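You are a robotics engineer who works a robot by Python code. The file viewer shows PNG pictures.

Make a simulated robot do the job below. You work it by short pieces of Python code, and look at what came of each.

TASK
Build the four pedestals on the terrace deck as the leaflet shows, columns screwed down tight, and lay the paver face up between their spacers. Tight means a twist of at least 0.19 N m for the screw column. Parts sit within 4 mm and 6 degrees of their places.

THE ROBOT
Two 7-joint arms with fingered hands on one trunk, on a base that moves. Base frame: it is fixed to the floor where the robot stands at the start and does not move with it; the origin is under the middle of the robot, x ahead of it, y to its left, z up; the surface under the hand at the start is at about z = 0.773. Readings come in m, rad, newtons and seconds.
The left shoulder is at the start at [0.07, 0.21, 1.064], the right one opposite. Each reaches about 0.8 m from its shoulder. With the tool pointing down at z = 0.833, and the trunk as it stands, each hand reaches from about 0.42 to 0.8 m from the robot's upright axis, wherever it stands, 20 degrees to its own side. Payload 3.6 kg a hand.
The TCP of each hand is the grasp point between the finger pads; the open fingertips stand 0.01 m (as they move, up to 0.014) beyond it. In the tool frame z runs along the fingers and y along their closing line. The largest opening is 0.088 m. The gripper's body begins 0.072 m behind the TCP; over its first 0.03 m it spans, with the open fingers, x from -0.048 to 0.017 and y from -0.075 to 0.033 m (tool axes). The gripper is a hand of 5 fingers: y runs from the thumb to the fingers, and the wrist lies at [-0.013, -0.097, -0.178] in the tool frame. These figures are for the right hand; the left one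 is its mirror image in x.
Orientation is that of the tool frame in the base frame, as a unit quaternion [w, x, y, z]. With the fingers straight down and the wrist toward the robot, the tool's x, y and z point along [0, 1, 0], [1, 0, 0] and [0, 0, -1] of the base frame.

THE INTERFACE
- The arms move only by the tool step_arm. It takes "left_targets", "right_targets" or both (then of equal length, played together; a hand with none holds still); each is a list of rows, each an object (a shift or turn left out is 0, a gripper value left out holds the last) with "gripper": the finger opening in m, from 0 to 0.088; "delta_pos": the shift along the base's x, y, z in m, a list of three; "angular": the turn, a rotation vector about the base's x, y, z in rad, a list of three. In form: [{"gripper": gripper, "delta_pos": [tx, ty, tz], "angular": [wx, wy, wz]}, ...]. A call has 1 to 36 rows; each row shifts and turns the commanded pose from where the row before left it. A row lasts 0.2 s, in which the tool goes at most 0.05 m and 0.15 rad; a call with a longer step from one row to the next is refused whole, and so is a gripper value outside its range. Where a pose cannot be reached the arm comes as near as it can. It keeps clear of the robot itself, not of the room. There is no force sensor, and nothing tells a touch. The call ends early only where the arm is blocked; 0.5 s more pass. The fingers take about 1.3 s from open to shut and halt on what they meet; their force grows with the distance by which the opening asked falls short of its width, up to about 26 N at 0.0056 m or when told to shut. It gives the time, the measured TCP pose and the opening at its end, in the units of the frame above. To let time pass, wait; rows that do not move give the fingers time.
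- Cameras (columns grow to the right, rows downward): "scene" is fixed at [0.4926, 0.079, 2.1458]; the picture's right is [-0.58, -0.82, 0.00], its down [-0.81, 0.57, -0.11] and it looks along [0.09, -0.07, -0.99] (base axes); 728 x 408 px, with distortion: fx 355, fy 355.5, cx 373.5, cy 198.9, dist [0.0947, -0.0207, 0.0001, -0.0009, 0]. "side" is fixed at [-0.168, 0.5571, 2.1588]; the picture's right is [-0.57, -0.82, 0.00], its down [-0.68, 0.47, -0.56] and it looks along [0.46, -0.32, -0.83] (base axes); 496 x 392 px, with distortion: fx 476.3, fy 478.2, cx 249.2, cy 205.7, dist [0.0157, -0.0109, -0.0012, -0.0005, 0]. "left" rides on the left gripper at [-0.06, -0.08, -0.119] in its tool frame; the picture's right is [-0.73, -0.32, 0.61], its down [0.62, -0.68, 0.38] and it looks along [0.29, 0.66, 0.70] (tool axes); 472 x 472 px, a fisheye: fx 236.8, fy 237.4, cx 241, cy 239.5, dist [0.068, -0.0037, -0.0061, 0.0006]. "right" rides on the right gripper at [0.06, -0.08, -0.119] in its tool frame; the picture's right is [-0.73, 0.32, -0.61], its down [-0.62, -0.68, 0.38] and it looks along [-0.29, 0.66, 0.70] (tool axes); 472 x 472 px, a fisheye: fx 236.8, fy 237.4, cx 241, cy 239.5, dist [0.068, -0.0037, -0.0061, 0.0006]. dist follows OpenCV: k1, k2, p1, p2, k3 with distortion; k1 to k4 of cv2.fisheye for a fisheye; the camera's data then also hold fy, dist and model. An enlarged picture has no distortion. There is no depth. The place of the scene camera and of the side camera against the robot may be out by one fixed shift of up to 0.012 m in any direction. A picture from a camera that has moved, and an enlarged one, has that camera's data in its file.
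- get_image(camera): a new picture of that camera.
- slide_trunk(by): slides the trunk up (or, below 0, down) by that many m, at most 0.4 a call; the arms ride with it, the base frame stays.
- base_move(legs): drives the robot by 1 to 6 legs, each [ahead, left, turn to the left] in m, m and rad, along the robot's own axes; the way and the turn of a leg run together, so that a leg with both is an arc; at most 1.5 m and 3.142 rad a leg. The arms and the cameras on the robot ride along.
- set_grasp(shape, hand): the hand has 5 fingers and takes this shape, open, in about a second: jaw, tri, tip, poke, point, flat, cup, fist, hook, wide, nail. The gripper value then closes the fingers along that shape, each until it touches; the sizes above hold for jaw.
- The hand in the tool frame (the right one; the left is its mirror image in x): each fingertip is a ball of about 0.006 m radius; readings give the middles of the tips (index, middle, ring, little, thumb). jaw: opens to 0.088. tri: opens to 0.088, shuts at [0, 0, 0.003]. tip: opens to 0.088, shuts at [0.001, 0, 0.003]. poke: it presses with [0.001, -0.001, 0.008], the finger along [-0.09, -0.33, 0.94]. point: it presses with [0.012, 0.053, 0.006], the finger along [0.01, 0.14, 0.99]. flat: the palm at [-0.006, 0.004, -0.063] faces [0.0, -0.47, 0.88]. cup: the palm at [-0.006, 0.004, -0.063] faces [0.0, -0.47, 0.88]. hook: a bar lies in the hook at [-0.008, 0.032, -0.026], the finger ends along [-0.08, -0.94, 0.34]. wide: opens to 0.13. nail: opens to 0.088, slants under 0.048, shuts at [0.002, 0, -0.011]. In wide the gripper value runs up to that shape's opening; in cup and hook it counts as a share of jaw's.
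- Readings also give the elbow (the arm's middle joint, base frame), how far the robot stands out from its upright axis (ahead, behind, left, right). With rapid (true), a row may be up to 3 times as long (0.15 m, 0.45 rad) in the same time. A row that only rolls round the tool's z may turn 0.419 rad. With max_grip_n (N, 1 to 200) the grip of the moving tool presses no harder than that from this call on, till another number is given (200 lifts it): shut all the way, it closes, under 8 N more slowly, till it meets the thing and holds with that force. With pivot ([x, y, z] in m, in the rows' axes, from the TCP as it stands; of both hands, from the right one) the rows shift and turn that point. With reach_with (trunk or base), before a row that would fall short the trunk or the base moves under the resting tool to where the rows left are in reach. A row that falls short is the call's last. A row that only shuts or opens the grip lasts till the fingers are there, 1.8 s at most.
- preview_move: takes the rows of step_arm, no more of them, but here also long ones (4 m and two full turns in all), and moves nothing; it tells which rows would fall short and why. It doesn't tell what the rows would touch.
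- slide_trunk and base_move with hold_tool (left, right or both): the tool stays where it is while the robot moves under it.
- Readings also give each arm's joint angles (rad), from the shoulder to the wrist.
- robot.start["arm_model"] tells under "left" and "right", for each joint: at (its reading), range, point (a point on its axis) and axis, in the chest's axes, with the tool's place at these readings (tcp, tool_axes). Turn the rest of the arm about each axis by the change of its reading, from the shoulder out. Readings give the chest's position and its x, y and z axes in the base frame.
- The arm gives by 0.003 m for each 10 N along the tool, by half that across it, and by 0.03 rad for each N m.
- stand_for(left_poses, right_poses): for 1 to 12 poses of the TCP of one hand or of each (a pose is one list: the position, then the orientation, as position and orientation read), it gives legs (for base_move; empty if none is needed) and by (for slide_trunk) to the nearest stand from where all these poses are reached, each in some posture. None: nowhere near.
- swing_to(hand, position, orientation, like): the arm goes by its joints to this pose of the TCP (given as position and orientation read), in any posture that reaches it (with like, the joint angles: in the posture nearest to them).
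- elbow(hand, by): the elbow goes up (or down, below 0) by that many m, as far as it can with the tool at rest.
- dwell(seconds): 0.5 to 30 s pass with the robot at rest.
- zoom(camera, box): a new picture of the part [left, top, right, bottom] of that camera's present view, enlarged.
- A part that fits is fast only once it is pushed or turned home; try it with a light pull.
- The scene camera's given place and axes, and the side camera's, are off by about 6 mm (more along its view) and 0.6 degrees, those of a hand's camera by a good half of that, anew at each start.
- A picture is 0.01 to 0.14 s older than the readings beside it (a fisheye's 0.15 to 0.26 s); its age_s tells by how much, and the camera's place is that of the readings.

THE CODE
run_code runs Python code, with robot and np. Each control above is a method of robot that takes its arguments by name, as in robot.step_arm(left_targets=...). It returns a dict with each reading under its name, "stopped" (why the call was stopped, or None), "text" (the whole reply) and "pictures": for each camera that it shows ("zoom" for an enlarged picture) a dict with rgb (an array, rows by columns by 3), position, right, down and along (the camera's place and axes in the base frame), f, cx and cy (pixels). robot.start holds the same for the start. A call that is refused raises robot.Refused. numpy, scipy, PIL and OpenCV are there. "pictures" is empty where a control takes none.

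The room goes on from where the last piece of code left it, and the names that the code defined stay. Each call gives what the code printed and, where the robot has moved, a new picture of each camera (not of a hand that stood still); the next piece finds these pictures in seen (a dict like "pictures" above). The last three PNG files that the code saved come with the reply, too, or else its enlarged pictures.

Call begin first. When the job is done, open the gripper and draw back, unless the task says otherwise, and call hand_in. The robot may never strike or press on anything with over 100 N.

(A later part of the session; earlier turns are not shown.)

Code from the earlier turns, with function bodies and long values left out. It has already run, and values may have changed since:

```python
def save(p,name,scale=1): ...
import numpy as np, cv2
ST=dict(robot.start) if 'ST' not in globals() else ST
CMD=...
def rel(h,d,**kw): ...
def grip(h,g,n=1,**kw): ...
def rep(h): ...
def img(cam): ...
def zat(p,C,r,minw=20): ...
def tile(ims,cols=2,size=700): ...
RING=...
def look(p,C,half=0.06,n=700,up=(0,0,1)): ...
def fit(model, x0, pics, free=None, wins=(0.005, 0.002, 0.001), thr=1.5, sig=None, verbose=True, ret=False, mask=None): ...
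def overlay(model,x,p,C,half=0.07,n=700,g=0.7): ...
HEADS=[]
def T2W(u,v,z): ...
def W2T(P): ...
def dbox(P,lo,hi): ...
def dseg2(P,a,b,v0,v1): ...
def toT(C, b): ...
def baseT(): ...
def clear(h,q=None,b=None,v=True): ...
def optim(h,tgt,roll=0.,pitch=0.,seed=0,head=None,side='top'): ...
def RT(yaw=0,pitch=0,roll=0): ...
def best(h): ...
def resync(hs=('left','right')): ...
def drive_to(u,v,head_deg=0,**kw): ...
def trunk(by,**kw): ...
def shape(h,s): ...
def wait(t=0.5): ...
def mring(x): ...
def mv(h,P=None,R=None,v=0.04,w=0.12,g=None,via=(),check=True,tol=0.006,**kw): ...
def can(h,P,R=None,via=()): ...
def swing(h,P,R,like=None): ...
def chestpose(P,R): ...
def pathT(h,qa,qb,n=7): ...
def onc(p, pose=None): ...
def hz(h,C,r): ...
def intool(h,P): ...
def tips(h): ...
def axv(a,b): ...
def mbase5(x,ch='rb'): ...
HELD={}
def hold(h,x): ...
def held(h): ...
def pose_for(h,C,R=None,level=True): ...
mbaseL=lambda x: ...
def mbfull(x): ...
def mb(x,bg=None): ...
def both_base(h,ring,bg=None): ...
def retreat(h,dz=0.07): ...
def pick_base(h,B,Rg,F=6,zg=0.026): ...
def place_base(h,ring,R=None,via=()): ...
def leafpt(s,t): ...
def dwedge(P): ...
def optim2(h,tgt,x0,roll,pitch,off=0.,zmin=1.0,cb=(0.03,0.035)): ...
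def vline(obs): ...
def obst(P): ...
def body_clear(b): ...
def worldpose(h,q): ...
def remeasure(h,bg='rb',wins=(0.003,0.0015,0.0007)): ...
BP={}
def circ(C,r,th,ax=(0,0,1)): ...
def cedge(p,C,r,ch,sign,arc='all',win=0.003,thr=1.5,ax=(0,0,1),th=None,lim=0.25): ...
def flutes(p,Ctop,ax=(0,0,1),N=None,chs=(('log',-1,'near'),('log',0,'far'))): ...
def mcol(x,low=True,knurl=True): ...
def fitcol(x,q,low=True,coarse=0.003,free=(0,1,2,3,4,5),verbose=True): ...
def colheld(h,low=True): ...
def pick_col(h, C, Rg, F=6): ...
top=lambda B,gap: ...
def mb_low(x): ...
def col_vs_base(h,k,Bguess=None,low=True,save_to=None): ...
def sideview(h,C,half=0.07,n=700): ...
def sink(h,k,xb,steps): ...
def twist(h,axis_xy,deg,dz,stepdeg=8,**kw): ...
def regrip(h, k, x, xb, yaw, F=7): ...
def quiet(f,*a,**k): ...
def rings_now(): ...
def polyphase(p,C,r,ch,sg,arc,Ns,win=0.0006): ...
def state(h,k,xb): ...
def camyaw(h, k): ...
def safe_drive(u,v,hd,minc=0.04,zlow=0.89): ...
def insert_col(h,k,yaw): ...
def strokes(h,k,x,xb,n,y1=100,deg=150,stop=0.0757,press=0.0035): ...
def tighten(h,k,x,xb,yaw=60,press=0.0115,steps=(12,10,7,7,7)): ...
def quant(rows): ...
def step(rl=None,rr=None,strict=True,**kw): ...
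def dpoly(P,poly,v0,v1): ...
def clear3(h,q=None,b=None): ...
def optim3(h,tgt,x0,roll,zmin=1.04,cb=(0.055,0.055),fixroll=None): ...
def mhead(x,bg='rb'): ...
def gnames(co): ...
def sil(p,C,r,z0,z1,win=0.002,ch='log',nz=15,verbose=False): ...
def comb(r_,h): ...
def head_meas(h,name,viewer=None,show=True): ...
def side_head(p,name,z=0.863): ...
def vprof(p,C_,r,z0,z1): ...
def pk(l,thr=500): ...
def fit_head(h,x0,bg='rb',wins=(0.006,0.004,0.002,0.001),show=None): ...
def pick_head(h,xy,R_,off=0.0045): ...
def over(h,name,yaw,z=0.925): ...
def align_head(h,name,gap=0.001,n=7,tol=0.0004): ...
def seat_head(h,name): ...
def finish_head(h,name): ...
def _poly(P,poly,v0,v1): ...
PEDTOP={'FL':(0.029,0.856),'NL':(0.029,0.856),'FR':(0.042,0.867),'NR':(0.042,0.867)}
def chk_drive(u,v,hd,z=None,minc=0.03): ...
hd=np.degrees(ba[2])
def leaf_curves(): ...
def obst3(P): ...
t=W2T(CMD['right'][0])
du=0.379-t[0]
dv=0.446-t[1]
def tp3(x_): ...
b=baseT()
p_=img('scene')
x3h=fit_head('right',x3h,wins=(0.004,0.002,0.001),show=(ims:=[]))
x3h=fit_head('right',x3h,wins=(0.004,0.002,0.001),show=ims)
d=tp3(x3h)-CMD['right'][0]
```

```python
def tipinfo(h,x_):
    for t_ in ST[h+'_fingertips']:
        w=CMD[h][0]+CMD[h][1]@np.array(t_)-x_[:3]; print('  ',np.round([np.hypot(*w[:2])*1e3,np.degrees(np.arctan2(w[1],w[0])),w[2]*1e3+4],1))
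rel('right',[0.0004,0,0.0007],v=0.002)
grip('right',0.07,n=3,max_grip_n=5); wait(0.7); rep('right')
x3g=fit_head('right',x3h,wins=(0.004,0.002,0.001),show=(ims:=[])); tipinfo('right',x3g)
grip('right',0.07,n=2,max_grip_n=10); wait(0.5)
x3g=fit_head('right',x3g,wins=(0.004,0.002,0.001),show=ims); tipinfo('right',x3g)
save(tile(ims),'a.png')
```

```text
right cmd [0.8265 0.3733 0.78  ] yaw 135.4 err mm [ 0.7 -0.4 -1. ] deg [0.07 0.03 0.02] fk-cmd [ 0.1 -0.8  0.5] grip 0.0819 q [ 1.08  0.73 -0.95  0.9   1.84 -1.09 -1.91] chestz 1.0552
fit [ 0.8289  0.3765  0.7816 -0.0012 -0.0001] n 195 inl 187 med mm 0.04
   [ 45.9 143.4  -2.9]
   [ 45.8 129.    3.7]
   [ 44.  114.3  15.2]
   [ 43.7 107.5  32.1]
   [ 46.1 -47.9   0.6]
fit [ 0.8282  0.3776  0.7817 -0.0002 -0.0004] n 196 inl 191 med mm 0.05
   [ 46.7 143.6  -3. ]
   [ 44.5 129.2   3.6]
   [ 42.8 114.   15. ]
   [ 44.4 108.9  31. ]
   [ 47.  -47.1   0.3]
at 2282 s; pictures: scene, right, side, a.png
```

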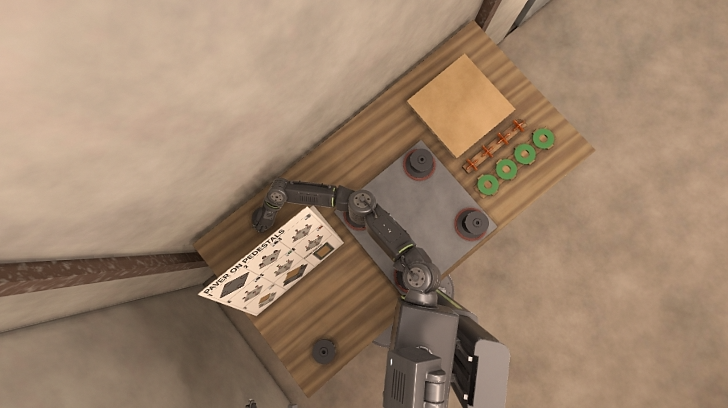

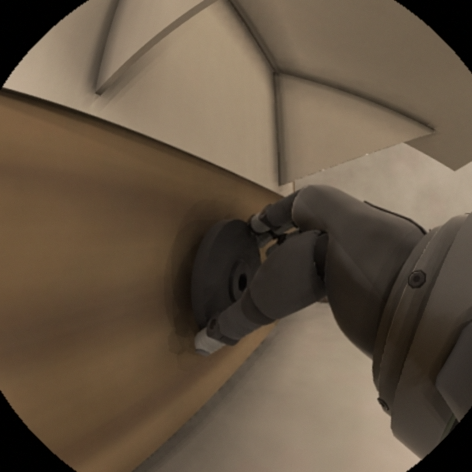

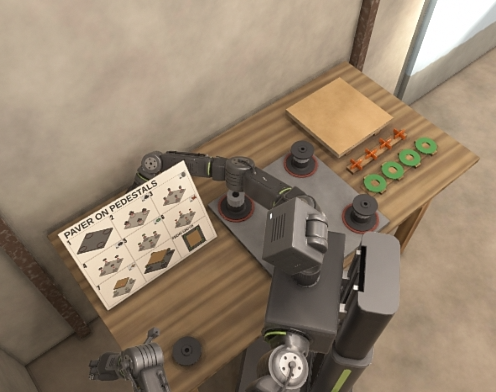

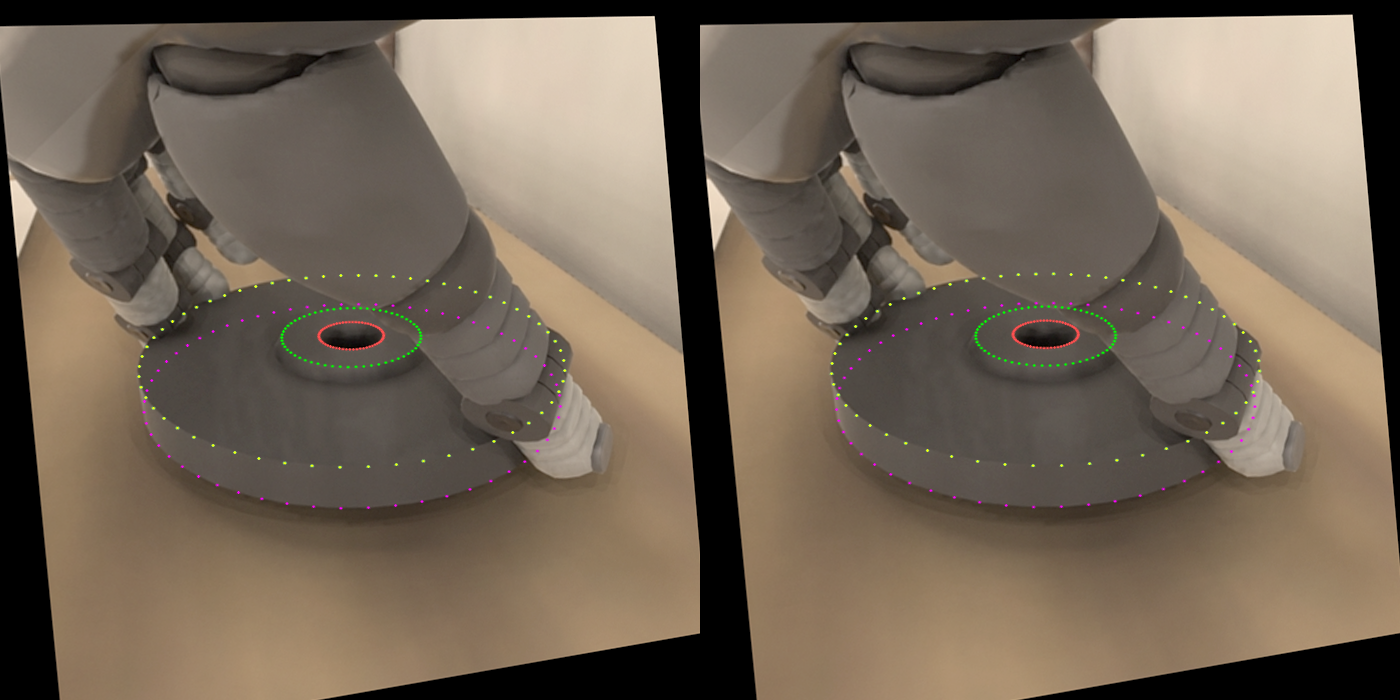

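```python
hold('right',x3g)
trunk(0.015); wait(1.0); resync(); rep('right')
x_=fit_head('right',held('right'),wins=(0.004,0.002,0.001),show=(ims:=[])); tipinfo('right',x_); print(held('right'))
hold('right',x_); print(clear3('right'))
save(tile(ims),'a.png')
```

```text
chest z 1.0705
right cmd [0.8264 0.3745 0.7938] yaw 135.4 err mm [ 0.3  0.7 -0. ] deg [0.04 0.03 0.02] fk-cmd [-0.3 -0.7  0. ] grip 0.0803 q [ 1.08  0.73 -0.95  0.89  1.84 -1.09 -1.91] chestz 1.0705
fit [ 0.828   0.3785  0.7956 -0.002  -0.0027] n 200 inl 196 med mm 0.07
   [ 45.3 144.1  -2.9]
   [ 44.8 128.    5.3]
   [ 43.  113.7  15. ]
   [ 44.6 108.7  31. ]
   [ 45.7 -47.6  -0.4]
[ 0.8281  0.3788  0.7956 -0.0002 -0.0004]
{'sheet': (0.022, 'fore'), 'strut': (0.036, 'fing'), 'foot': (0.04, 'tips'), 'ped': (0.054, 'elbow'), 'wall': (0.054, 'wrist')}
at 2284 s; pictures: scene, right, left, side, a.png
```

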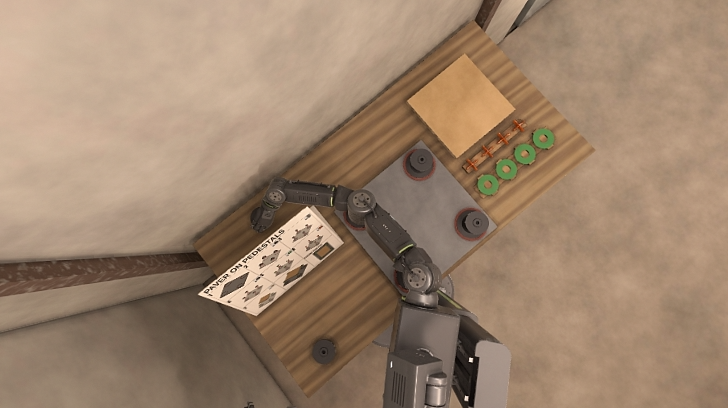

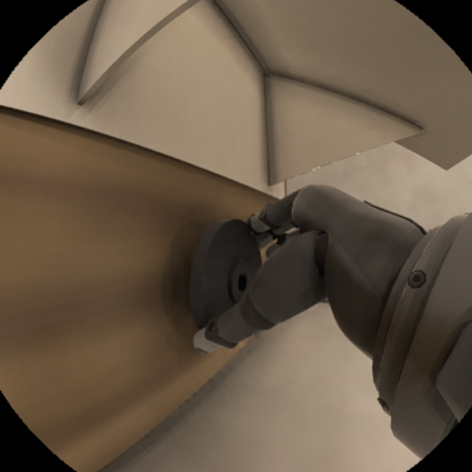

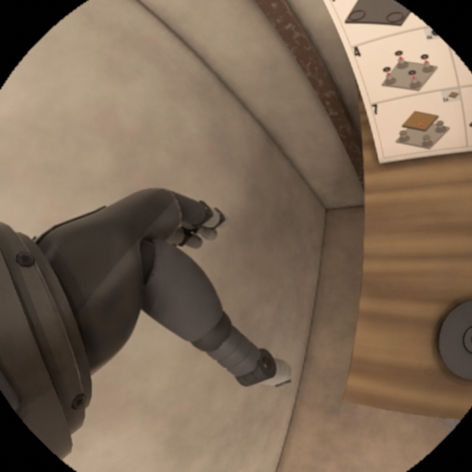

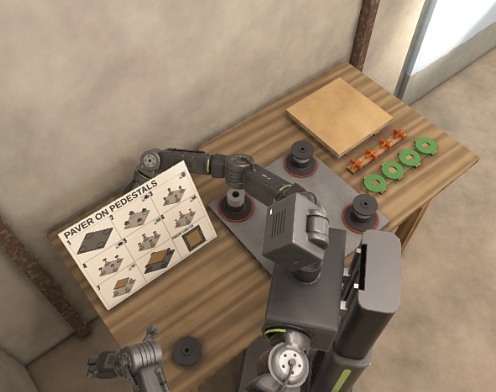

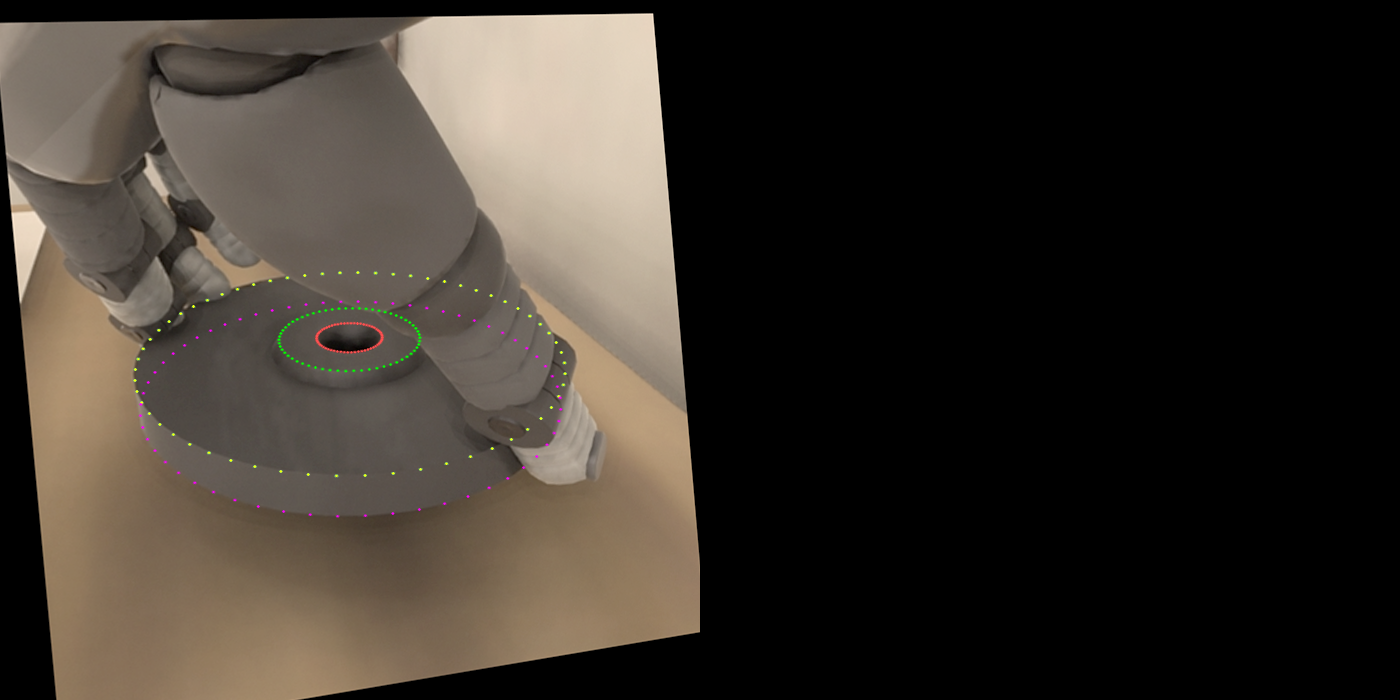

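```python
b=baseT()
assert chk_drive(b[0]-0.003,b[1]-0.14,hd,minc=0.017); _=drive_to(b[0]-0.003,b[1]-0.14,hd); resync()
x_=fit_head('right',held('right'),wins=(0.004,0.002,0.001),show=(ims:=[])); hold('right',x_); print(HELD['right'],ST['right_grip_width'])
b=baseT(); assert chk_drive(b[0],b[1],hd,z=b[3]+0.135)
trunk(0.135); resync()
assert chk_drive(b[0]-0.005,-0.045,hd); _=drive_to(b[0]-0.005,-0.045,hd); resync()
x_=fit_head('right',held('right'),wins=(0.004,0.002,0.001),show=ims); hold('right',x_); print(HELD['right'],ST['right_grip_width'])
print(W2T(x_[:3]),baseT())
save(tile(ims),'a.png')
```

```text
{'sheet': (0.022, 'right', 'fore'), 'strut': (0.034, 'right', 'fing'), 'foot': (0.038, 'right', 'tips'), 'ped': (0.054, 'right', 'elbow'), 'wall': (0.054, 'right', 'wrist'), 'body': (0.055,)}
base now [-0.3367  0.1111] head 40.04 z 1.0709
fit [ 0.8332  0.2396  0.7958 -0.0006  0.0006] n 198 inl 196 med mm 0.07
(array([-0.0045,  0.0018,  0.0009]), array([-0.5297,  0.0082, -0.8481])) 0.0811
{'sheet': (0.058, 'right', 'palm'), 'strut': (0.034, 'right', 'fing'), 'foot': (0.036, 'right', 'tips'), 'ped': (0.09, 'right', 'elbow'), 'wall': (0.06, 'right', 'wrist'), 'body': (0.061,)}
chest z 1.2057
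{'sheet': (0.058, 'right', 'palm'), 'strut': (0.077, 'right', 'fing'), 'foot': (0.153, 'right', 'tips'), 'ped': (0.154, 'right', 'fing'), 'wall': (0.059, 'right', 'wrist'), 'body': (0.06,)}
base now [-0.3439 -0.0458] head 40.03 z 1.2057
fit [ 0.8376  0.0833  0.9299 -0.0015 -0.0009] n 205 inl 204 med mm 0.08
(array([-0.0048,  0.0021,  0.0021]), array([-0.5149,  0.0048, -0.8572])) 0.081
[0.3662 0.1536 0.9299] [-0.3439 -0.0458  0.6987  1.2057]
at 2290 s; pictures: scene, right, left, side, a.png
```

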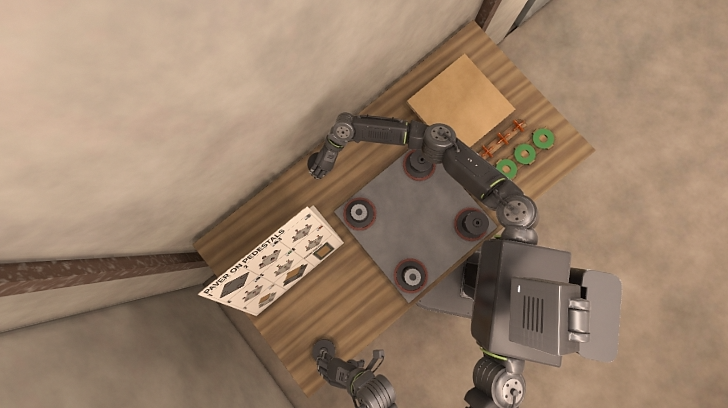

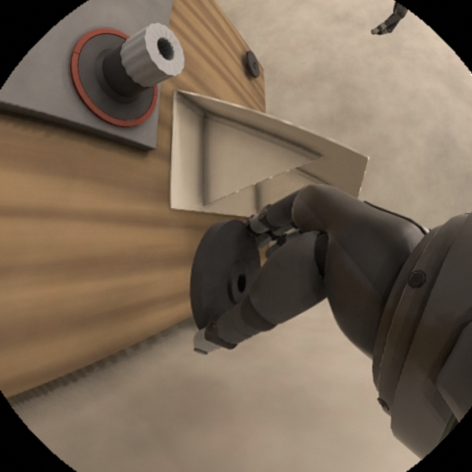

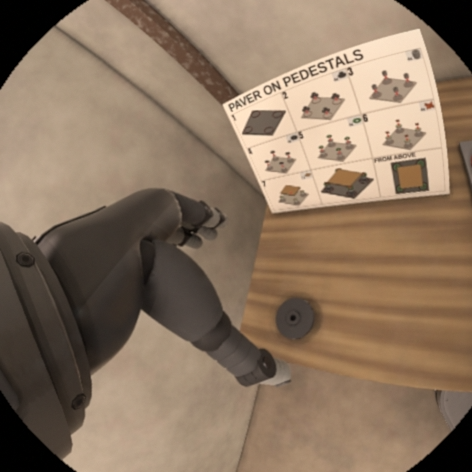

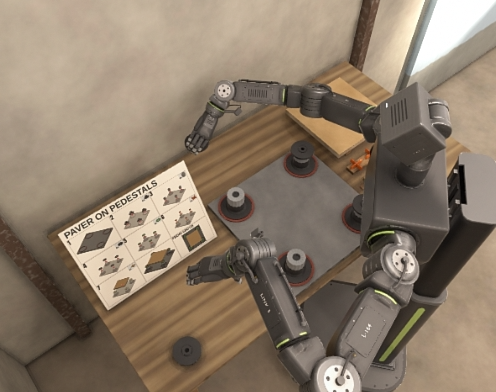

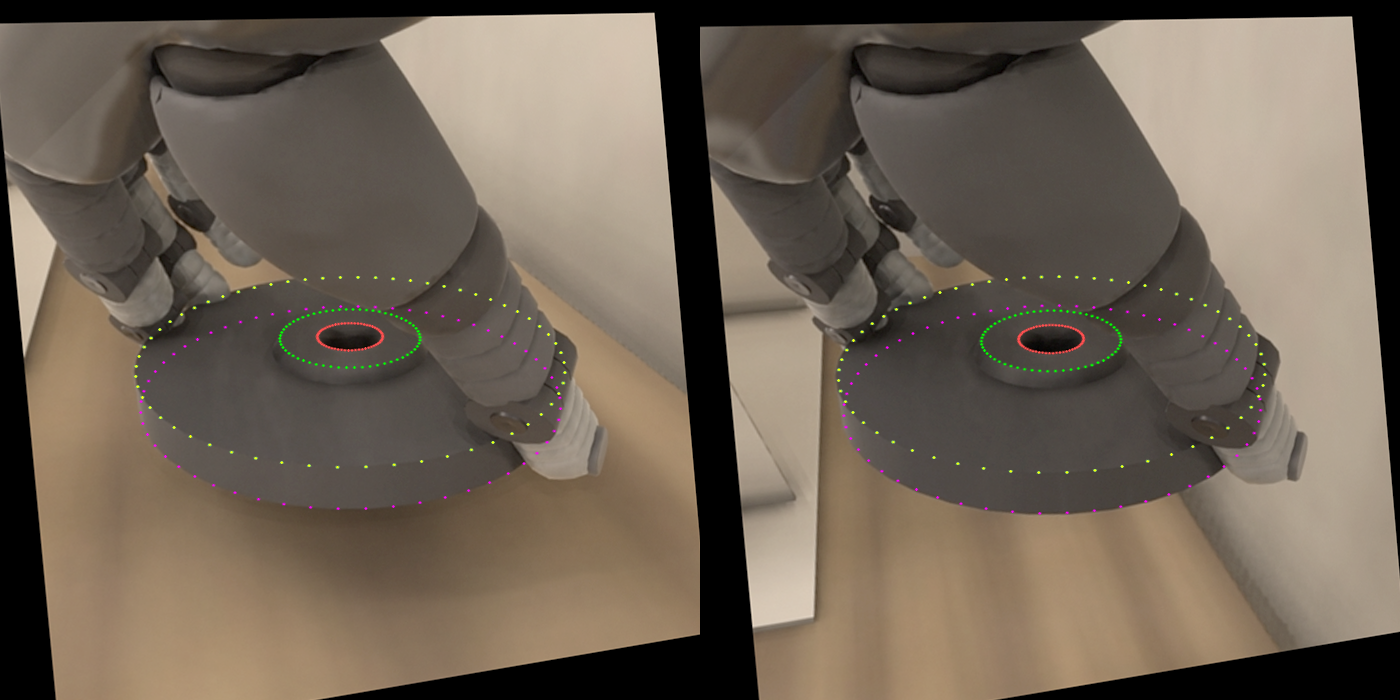

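```python
b=baseT(); t=W2T(x_[:3])
assert chk_drive(b[0]+0.1523-t[0],b[1]+0.1523-t[1],hd); _=drive_to(b[0]+0.1523-t[0],b[1]+0.1523-t[1],hd); resync()
b=baseT(); assert chk_drive(b[0],b[1],hd,z=b[3]-0.035,minc=0.01)
trunk(-0.035); resync(); rep('right')
r_=head_meas('right','FL',show=False)
C_=np.array([*BP['FL'][:2],0.84])
xc=fitcol(np.array([*r_['xb'][:2],r_['xb'][2]+0.0749,0,0,0]),r_['pz'],low=False,free=(0,1,2,5))
print(xc)
save(tile([overlay(lambda x:mhead(x,'log'),r_['xh'],r_['pz'],C_,0.08),overlay(mb_low,r_['xb'],r_['pz'],C_,0.08),overlay(lambda x:mcol(x,low=False),xc,r_['pz'],C_,0.08)]),'a.png')
```

```text
{'sheet': (0.057, 'right', 'fing'), 'strut': (0.136, 'right', 'fing'), 'foot': (0.17, 'right', 'tips'), 'ped': (0.063, 'right', 'tips'), 'wall': (0.067, 'right', 'wrist'), 'body': (0.068,)}
base now [-0.5557 -0.0493] head 40.12 z 1.2045
{'sheet': (0.075, 'right', 'tips'), 'strut': (0.148, 'right', 'tips'), 'foot': (0.141, 'right', 'tips'), 'ped': (0.03, 'right', 'tips'), 'wall': (0.279, 'right', 'wrist'), 'body': (0.28,)}
chest z 1.1709
right cmd [0.6251 0.0588 0.8946] yaw 135.5 err mm [-0.5  0.2  0.1] deg [0.06 0.08 0.07] fk-cmd [ 0.5 -0.2 -0.1] grip 0.0794 q [ 1.09  0.73 -0.96  0.89  1.85 -1.09 -1.92] chestz 1.1709
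base [0.6249 0.0639 0.7802] head-base mm [  1.7    0.17 115.71] gap mm 20.8 tilt deg [0.86 0.45]
  stem offset mm [1.4  0.02]
fit [ 0.625   0.0642  0.8551  0.      0.     -0.0011] n 170 inl 169 med mm 0.05
[ 0.625   0.0642  0.8551  0.      0.     -0.0011]
at 2293 s; pictures: scene, right, left, side, a.png
```

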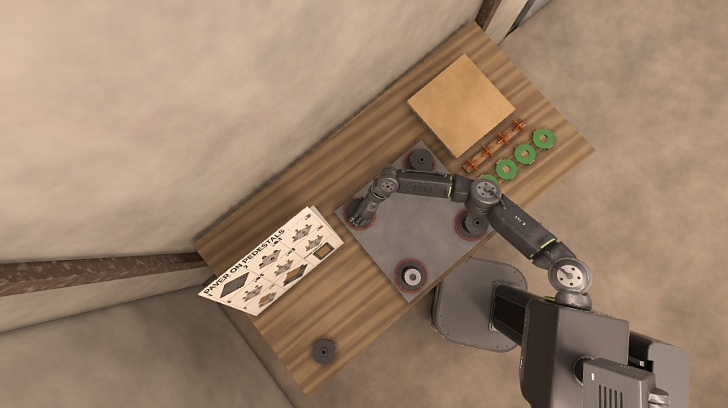

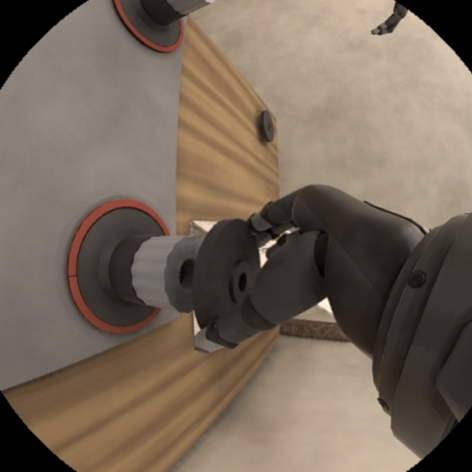

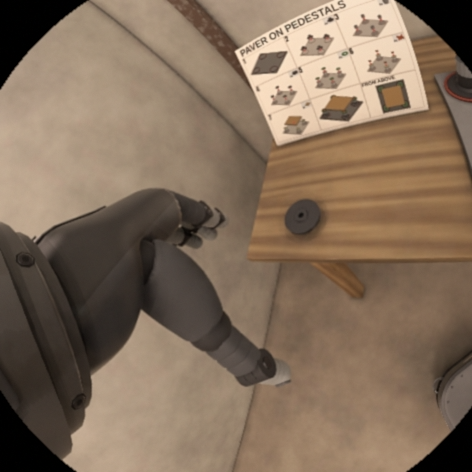

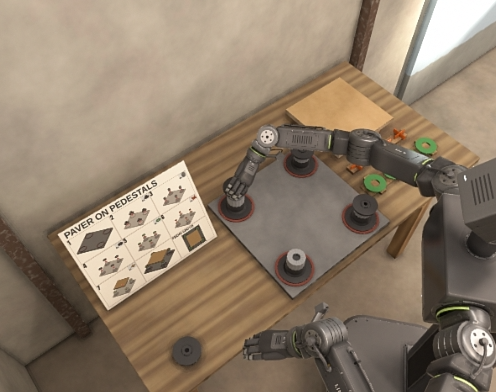

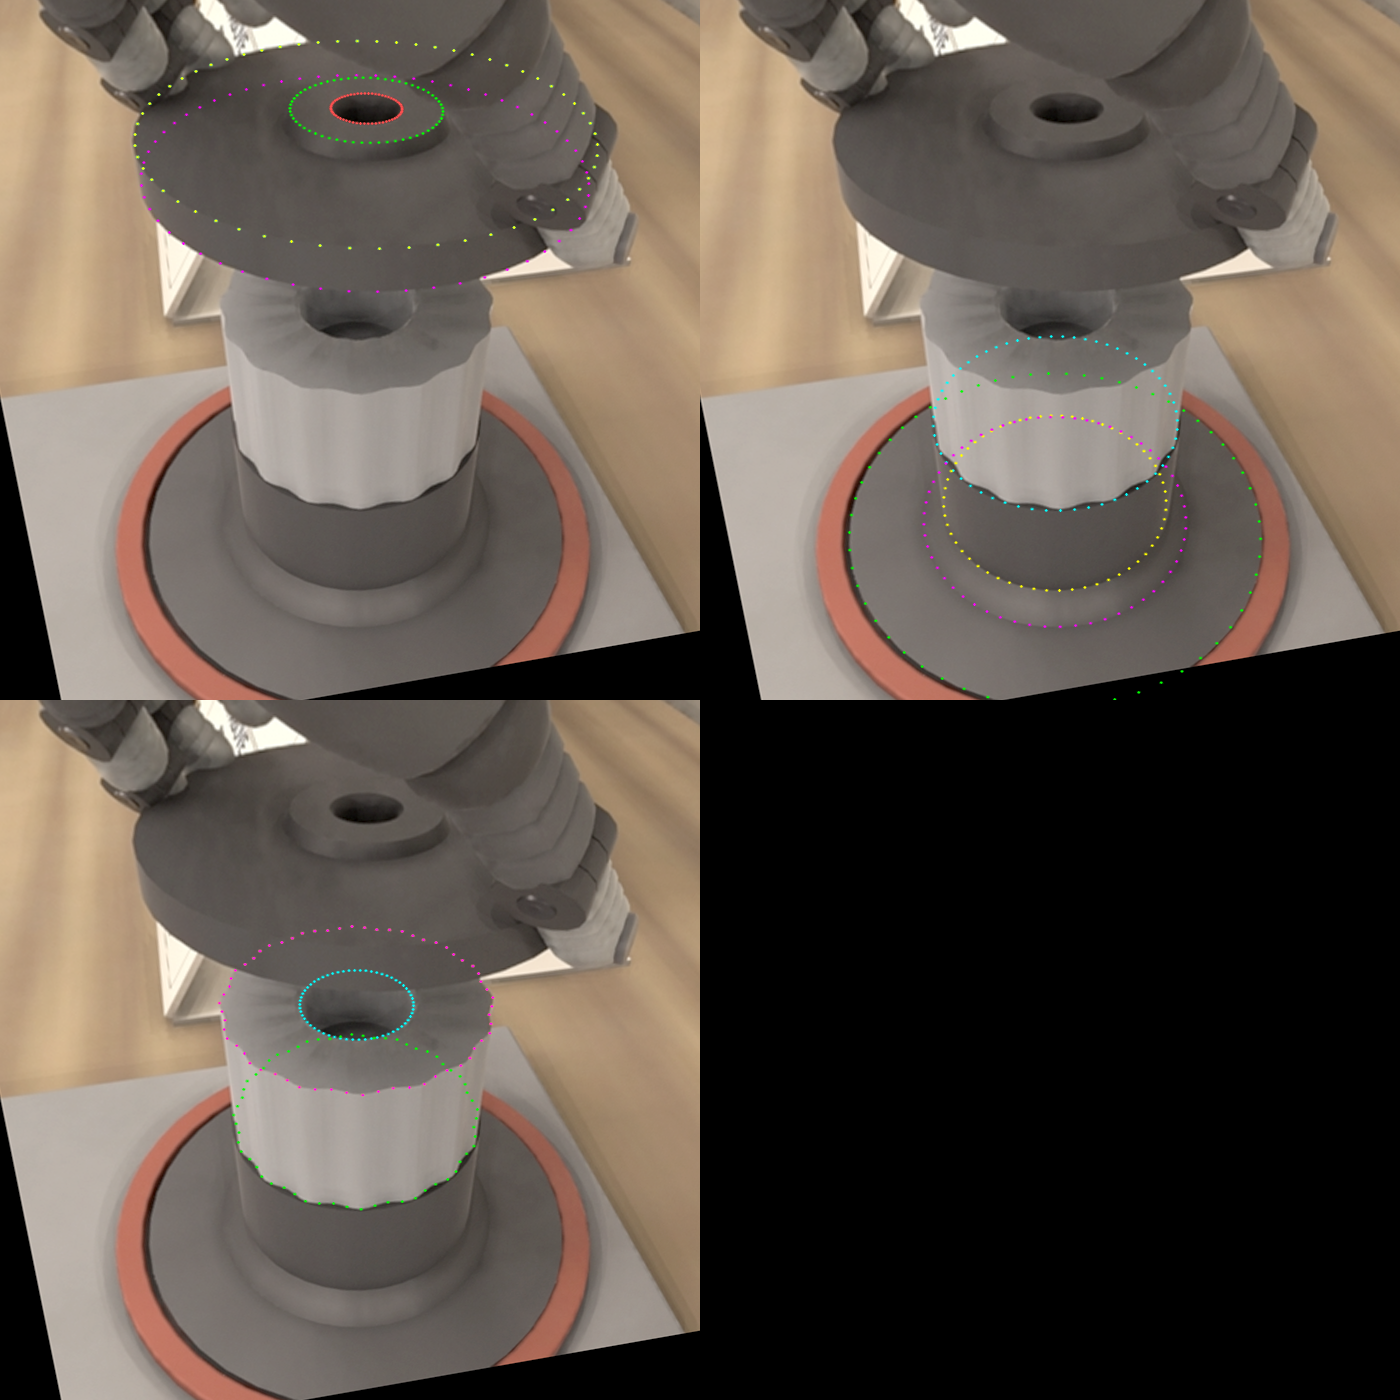

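```python
hold('right',r_['xh'])
r_=seat_head('right','FL'); print(r_.get('ok')); rep('right'); print(clear3('right'))
```

```text
base [0.6248 0.0639 0.7802] head-base mm [  1.7    0.24 115.67] gap mm 20.8 tilt deg [0.85 0.46]
  stem offset mm [1.4  0.08]
base [0.6244 0.0636 0.7804] head-base mm [ 0.61  0.25 98.64] gap mm 3.7 tilt deg [0.53 0.52]
  stem offset mm [0.42 0.07]
base [0.6254 0.0638 0.7807] head-base mm [-1.09 -0.5  97.23] gap mm 2.3 tilt deg [0.24 0.12]
  stem offset mm [-1.18 -0.54]
base [0.6254 0.0637 0.7803] head-base mm [-0.14  0.56 96.28] gap mm 1.4 tilt deg [ 0.01 -0.17]
  stem offset mm [-0.15  0.62]
base [0.6253 0.0634 0.7809] head-base mm [-0.02  0.44 95.44] gap mm 0.5 tilt deg [-0.01 -0.14]
  stem offset mm [-0.01  0.49]
base [0.6258 0.0639 0.7811] head-base mm [-0.48 -0.4  95.6 ] gap mm 0.7 tilt deg [-0.   -0.13]
  stem offset mm [-0.48 -0.35]
base [0.626  0.0642 0.7814] head-base mm [-0.64 -0.38 95.79] gap mm 0.9 tilt deg [-0.43 -0.83]
  stem offset mm [-0.49 -0.09]
base [0.6257 0.0636 0.781 ] head-base mm [ 0.24  0.47 97.87] gap mm 3.0 tilt deg [-0.03 -0.  ]
  stem offset mm [0.25 0.47]
base [0.6259 0.063  0.7803] head-base mm [-0.03  0.79 93.87] gap mm -1.0 tilt deg [0.04 0.18]
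  stem offset mm [-0.04  0.72]
base [0.6256 0.0631 0.7806] head-base mm [ 0.19  0.85 91.55] gap mm -3.4 tilt deg [0.09 0.2 ]
  stem offset mm [0.16 0.78]
base [0.625  0.0636 0.7809] head-base mm [ 0.58  0.8  87.23] gap mm -7.7 tilt deg [-0.08 -0.15]
  stem offset mm [0.61 0.85]
base [0.6254 0.0639 0.7808] head-base mm [ 0.3   0.68 82.43] gap mm -12.5 tilt deg [-0.23 -0.16]
  stem offset mm [0.38 0.74]
base [0.6254 0.0639 0.7808] head-base mm [ 0.27  0.47 82.52] gap mm -12.4 tilt deg [-0.14 -0.06]
  stem offset mm [0.32 0.49]
True
right cmd [0.6245 0.0585 0.8618] yaw 135.5 err mm [-0.  -0.2 -1.6] deg [0.26 0.13 0.06] fk-cmd [-1.2  0.6 -0.3] grip 0.0798 q [ 1.03  0.7  -0.94  0.85  1.85 -1.04 -1.99] chestz 1.1709
{'sheet': (0.067, 'tips'), 'strut': (0.143, 'tips'), 'foot': (0.116, 'tips'), 'ped': (0.01, 'tips'), 'wall': (0.283, 'wrist')}
at 2307 s; pictures: scene, right, side, a.png
```

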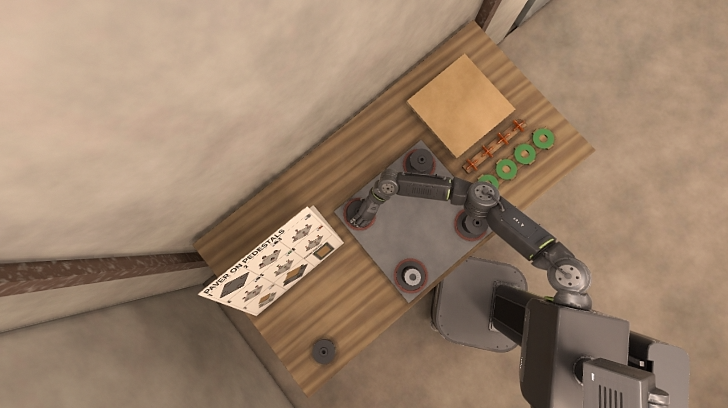

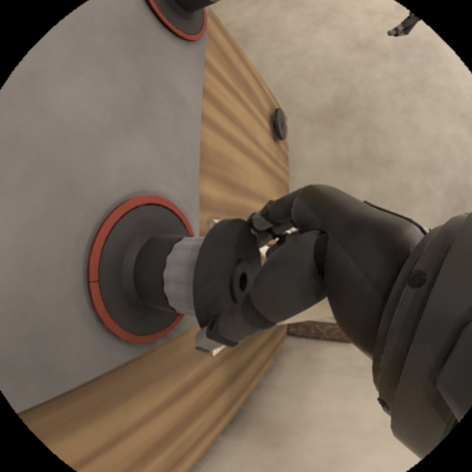

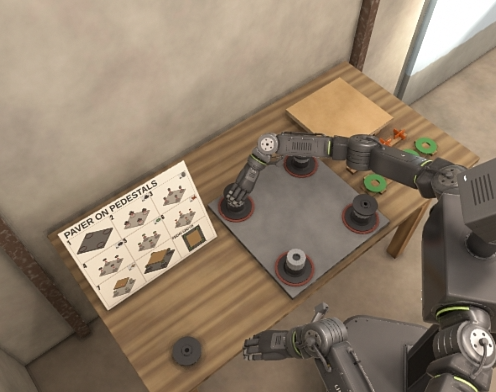

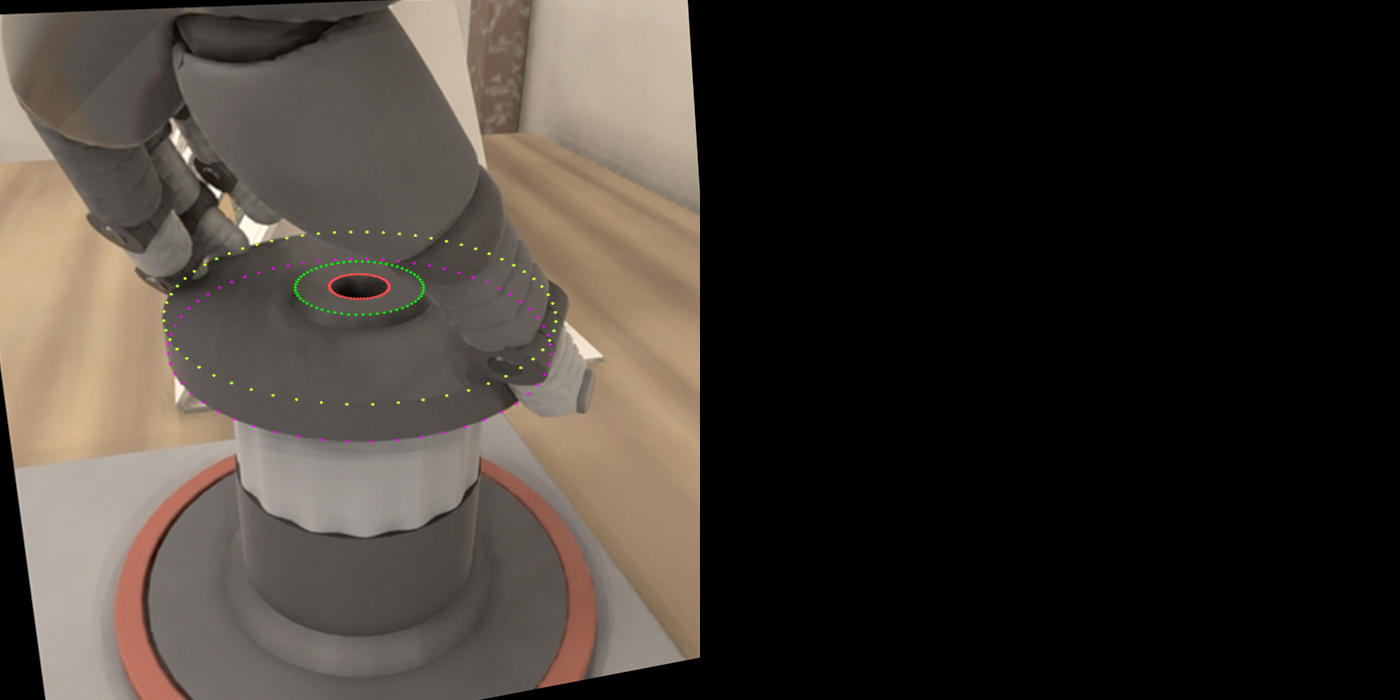

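```python
h='right'
rel(h,[0,0,-0.002],v=0.002); wait(0.5)
r_=head_meas(h,'FL',show=False)
rel(h,[0,0,0.002],v=0.002)
grip(h,0.104,n=3); wait(0.5)
xh=r_['xh'].copy(); xh[2]=0.863
trunk(0.035); resync()
hold(h,xh); r_=head_meas(h,'FL')
xr_=fit(mring,np.array(RING['FL']),[r_['pz']],wins=(0.004,0.002,0.001)); print('base-ring',(r_['xb'][:3]-xr_[:3])*1e3)
PEDTOP['FL']=(0.042,0.867)
trunk(0.06); resync(); rep('right'); rep('left')
```

```text
base [0.6255 0.0639 0.7796] head-base mm [ 0.32  0.76 82.28] gap mm -12.6 tilt deg [-0.    0.16]
  stem offset mm [0.32 0.71]
chest z 1.2049
base [0.6245 0.0635 0.7806] head-base mm [ 0.76  0.24 82.83] gap mm -12.1 tilt deg [-0.06 -0.03]
  stem offset mm [0.78 0.25]
fit [0.6241 0.0643 0.7804] n 60 inl 57 med mm 0.09
base-ring [ 0.3292 -0.8228  0.1806]
chest z 1.2628
right cmd [0.6239 0.0603 0.9554] yaw 135.5 err mm [ 0.3 -0.4 -0.3] deg [-0.06 -0.04 -0.12] fk-cmd [-0.3  0.4  0.3] grip 0.1044 q [ 1.04  0.7  -0.95  0.84  1.86 -1.04 -2.  ] chestz 1.2628
left cmd [0.0831 0.3189 1.1654] yaw 44.6 err mm [0.9 0.5 0.2] deg [0.03 0.11 0.07] fk-cmd [-0.9 -0.5 -0.2] grip 0.1005 q [ 1.92  1.27 -1.66  2.24  1.26 -1.34  1.02] chestz 1.2628
at 2313 s; pictures: scene, right, left, side, a.png
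```

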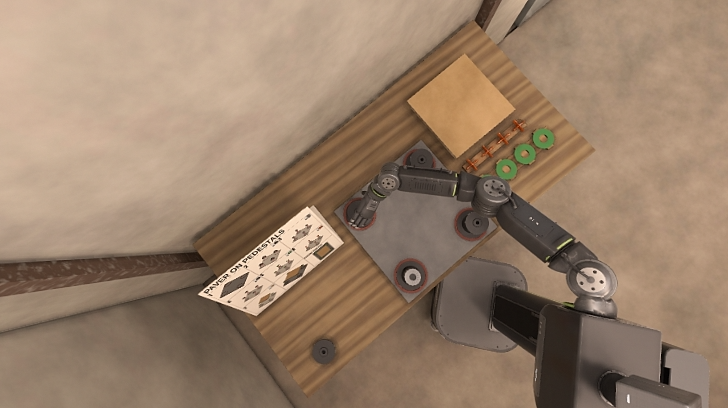

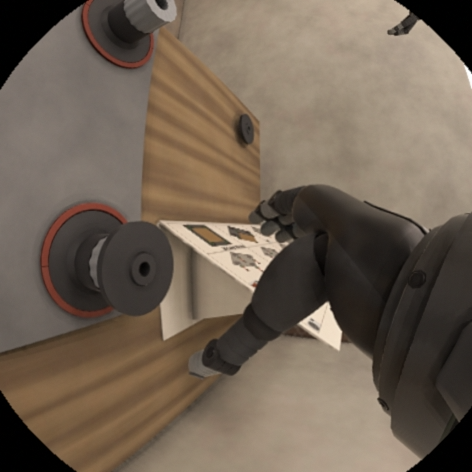

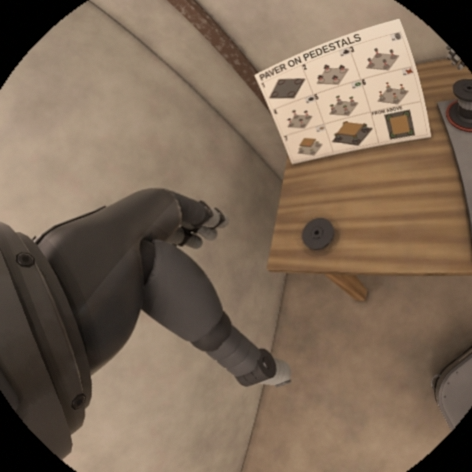

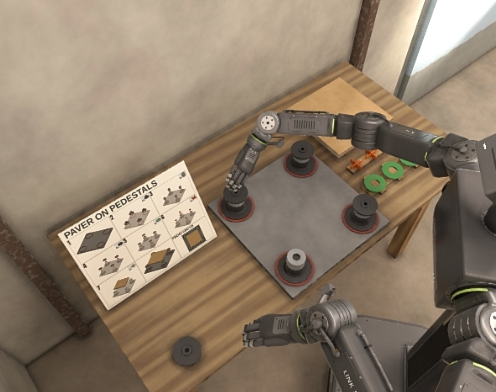

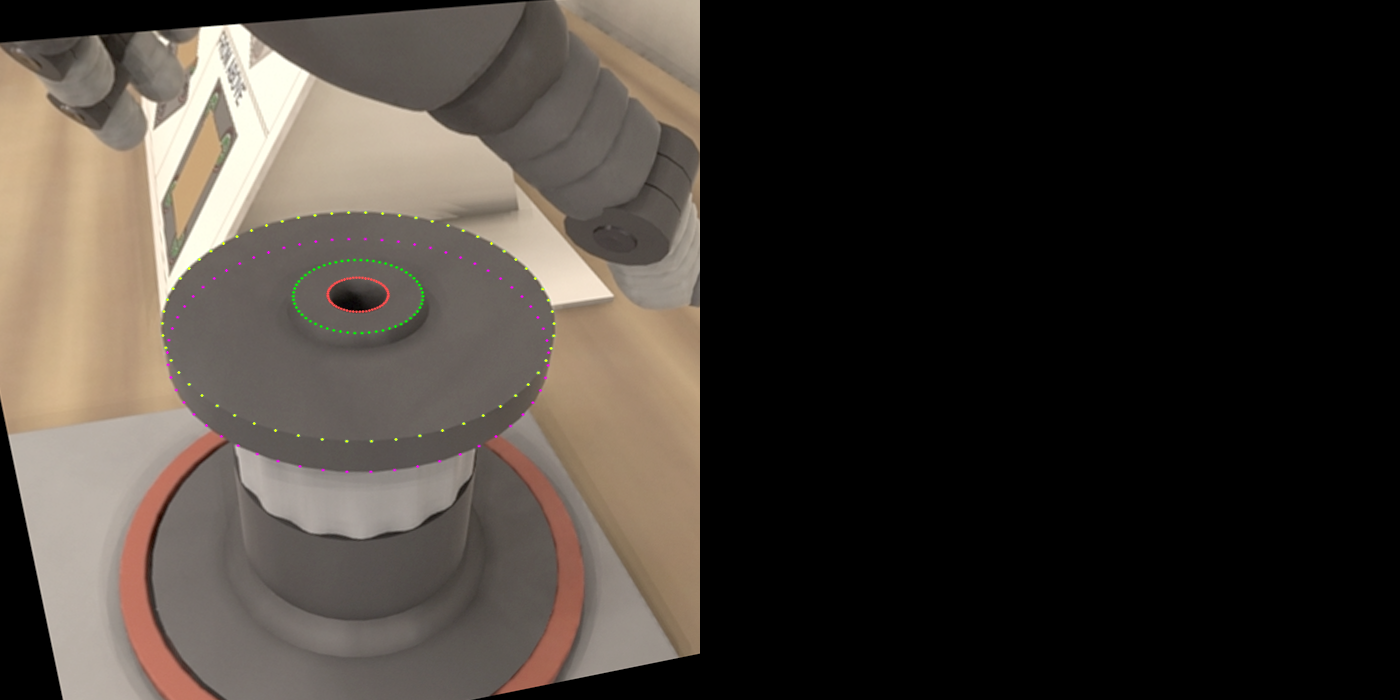

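```python
assert chk_drive(-0.68,-0.05,0); _=drive_to(-0.68,-0.05,0); resync()
qpark=np.array([1.93,1.2,-1.75,2.2,1.2,-1.25,1.05])
pathT('right',ST['right_joint angles'],qpark)
Pg,Rg=worldpose('right',qpark); print(W2T(Pg),Rg.round(2))
b=baseT()
swing('right',T2W(b[0]+0.46,b[1]-0.26,b[3]-0.10),RT(0),like=qpark); resync(); rep('right')
assert chk_drive(-0.68,0.29,0); _=drive_to(-0.68,0.29,0)
trunk(1.10-baseT()[3]); resync(); rep('left'); rep('right')
```

```text
{'sheet': (0.094, 'right', 'tips'), 'strut': (0.158, 'right', 'tips'), 'foot': (0.194, 'right', 'tips'), 'ped': (0.078, 'right', 'tips'), 'wall': (0.282, 'right', 'wrist'), 'body': (0.28,)}
base now [-0.6786 -0.0522] head 0.13 z 1.2638
[[-0.01, -0.356, 0.957], [-0.384, -0.44, 1.152]] low 0.945 (0.471, 'fing') (0.595, 'tips')
[[-0.021, -0.34, 1.022], [-0.385, -0.459, 1.188]] low 1.009 (0.467, 'fing') (0.594, 'fing')
[[-0.046, -0.329, 1.072], [-0.393, -0.477, 1.223]] low 1.057 (0.477, 'fing') (0.602, 'fing')
[[-0.08, -0.32, 1.107], [-0.407, -0.494, 1.253]] low 1.091 (0.498, 'fing') (0.614, 'fing')
[[-0.118, -0.312, 1.131], [-0.427, -0.51, 1.278]] low 1.115 (0.53, 'fing') (0.633, 'fing')
[[-0.156, -0.304, 1.145], [-0.451, -0.524, 1.297]] low 1.133 (0.57, 'fing') (0.657, 'fing')
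[[-0.195, -0.292, 1.153], [-0.478, -0.537, 1.308]] low 1.140 (0.618, 'fing') (0.682, 'tips')
[-0.1949 -0.2925  1.1526] [[-0.1   0.99  0.02]
 [ 0.99  0.1   0.01]
 [ 0.    0.02 -1.  ]]
right cmd [ 0.2905 -0.4262  1.1638] yaw 4.4 err mm [ 1.4 -0.  -0.4] deg [0.16 0.01 0.2 ] fk-cmd [-0.6  0.2  0.2] grip 0.1044 q [ 1.91  1.29 -1.65  2.25  1.26 -1.34  1.  ] chestz 1.2621
right cmd [ 0.2909 -0.4261  1.1637] yaw 4.6 err mm [ 1.  -0.1 -0.3] deg [0.03 0.02 0.  ] fk-cmd [-1.   0.1  0.3] grip 0.1044 q [ 1.91  1.29 -1.65  2.25  1.26 -1.34  1.  ] chestz 1.2621
{'sheet': (0.425, 'left', 'tips'), 'strut': (0.427, 'left', 'tips'), 'foot': (0.472, 'left', 'tips'), 'ped': (0.288, 'right', 'tips'), 'wall': (0.639, 'left', 'fing'), 'body': (0.305,)}
base now [-0.6797  0.2913] head -0.29 z 1.2625
chest z 1.1013
left cmd [0.2291 0.4295 1.0044] yaw 4.1 err mm [ 1.5 -0.  -0.5] deg [0.07 0.   0.01] fk-cmd [-1.5  0.   0.5] grip 0.1005 q [ 1.9   1.27 -1.64  2.24  1.26 -1.34  1.01] chestz 1.1013
right cmd [ 0.2606 -0.0896  1.003 ] yaw 4.1 err mm [ 0.8 -0.4  0.3] deg [ 0.02 -0.04 -0.03] fk-cmd [-0.8  0.4 -0.3] grip 0.1044 q [ 1.9   1.29 -1.64  2.26  1.26 -1.34  1.  ] chestz 1.1013
at 2324 s; pictures: scene, right, left, side
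```

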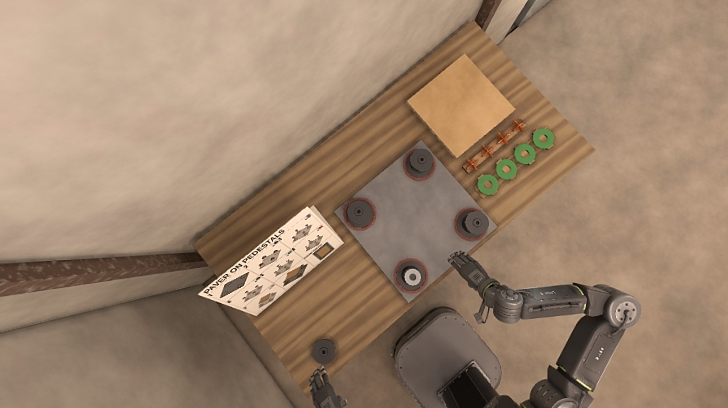

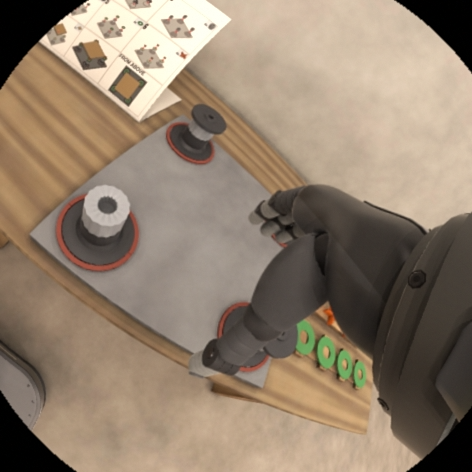

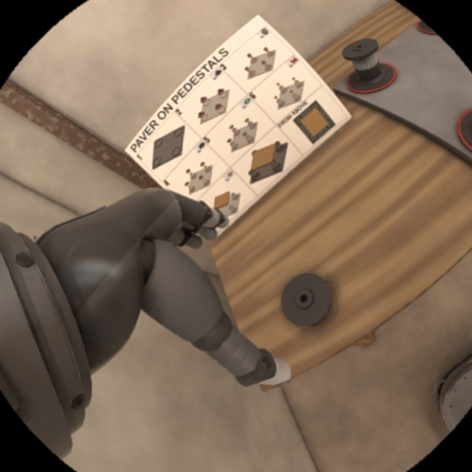

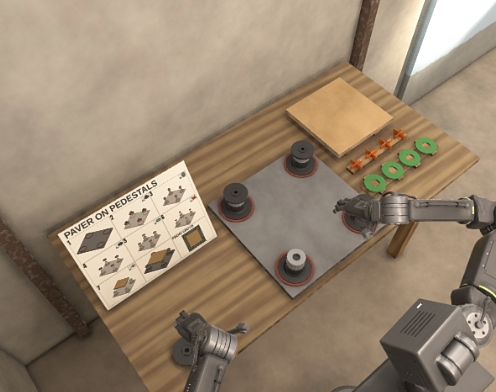

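```python
xq=pick_head('left',HEADS[1],RT(0))
```

```text
fit [ 0.2874  0.462   0.7825 -0.0001 -0.0004] n 291 inl 290 med mm 0.09
fit [ 0.2875  0.4616  0.7825  0.0002 -0.0003] n 241 inl 240 med mm 0.08
0.0775 [[-0.0045, 0.0446, 0.0024], [0.0091, 0.0462, 0.0032], [0.0229, 0.0438, 0.0007], [0.0358, 0.0408, -0.0132], [-0.0004, -0.045, 0.0024]]
fit [ 0.2881  0.4621  0.7824 -0.0013 -0.0004] n 165 inl 161 med mm 0.09
fit [ 0.2883  0.4623  0.7939 -0.002   0.0007] n 160 inl 154 med mm 0.09
(array([ 0.0052,  0.0009, -0.0014]), array([ 0.0084, -0.0191, -0.9998])) 0.0776 [[-0.0045, 0.0446, 0.0029], [0.0091, 0.0462, 0.0032], [0.0229, 0.0438, 0.0007], [0.0359, 0.0396, -0.0127], [0.0004, -0.0446, 0.0031]]
at 2335 s; pictures: scene, left, side, a.png
```

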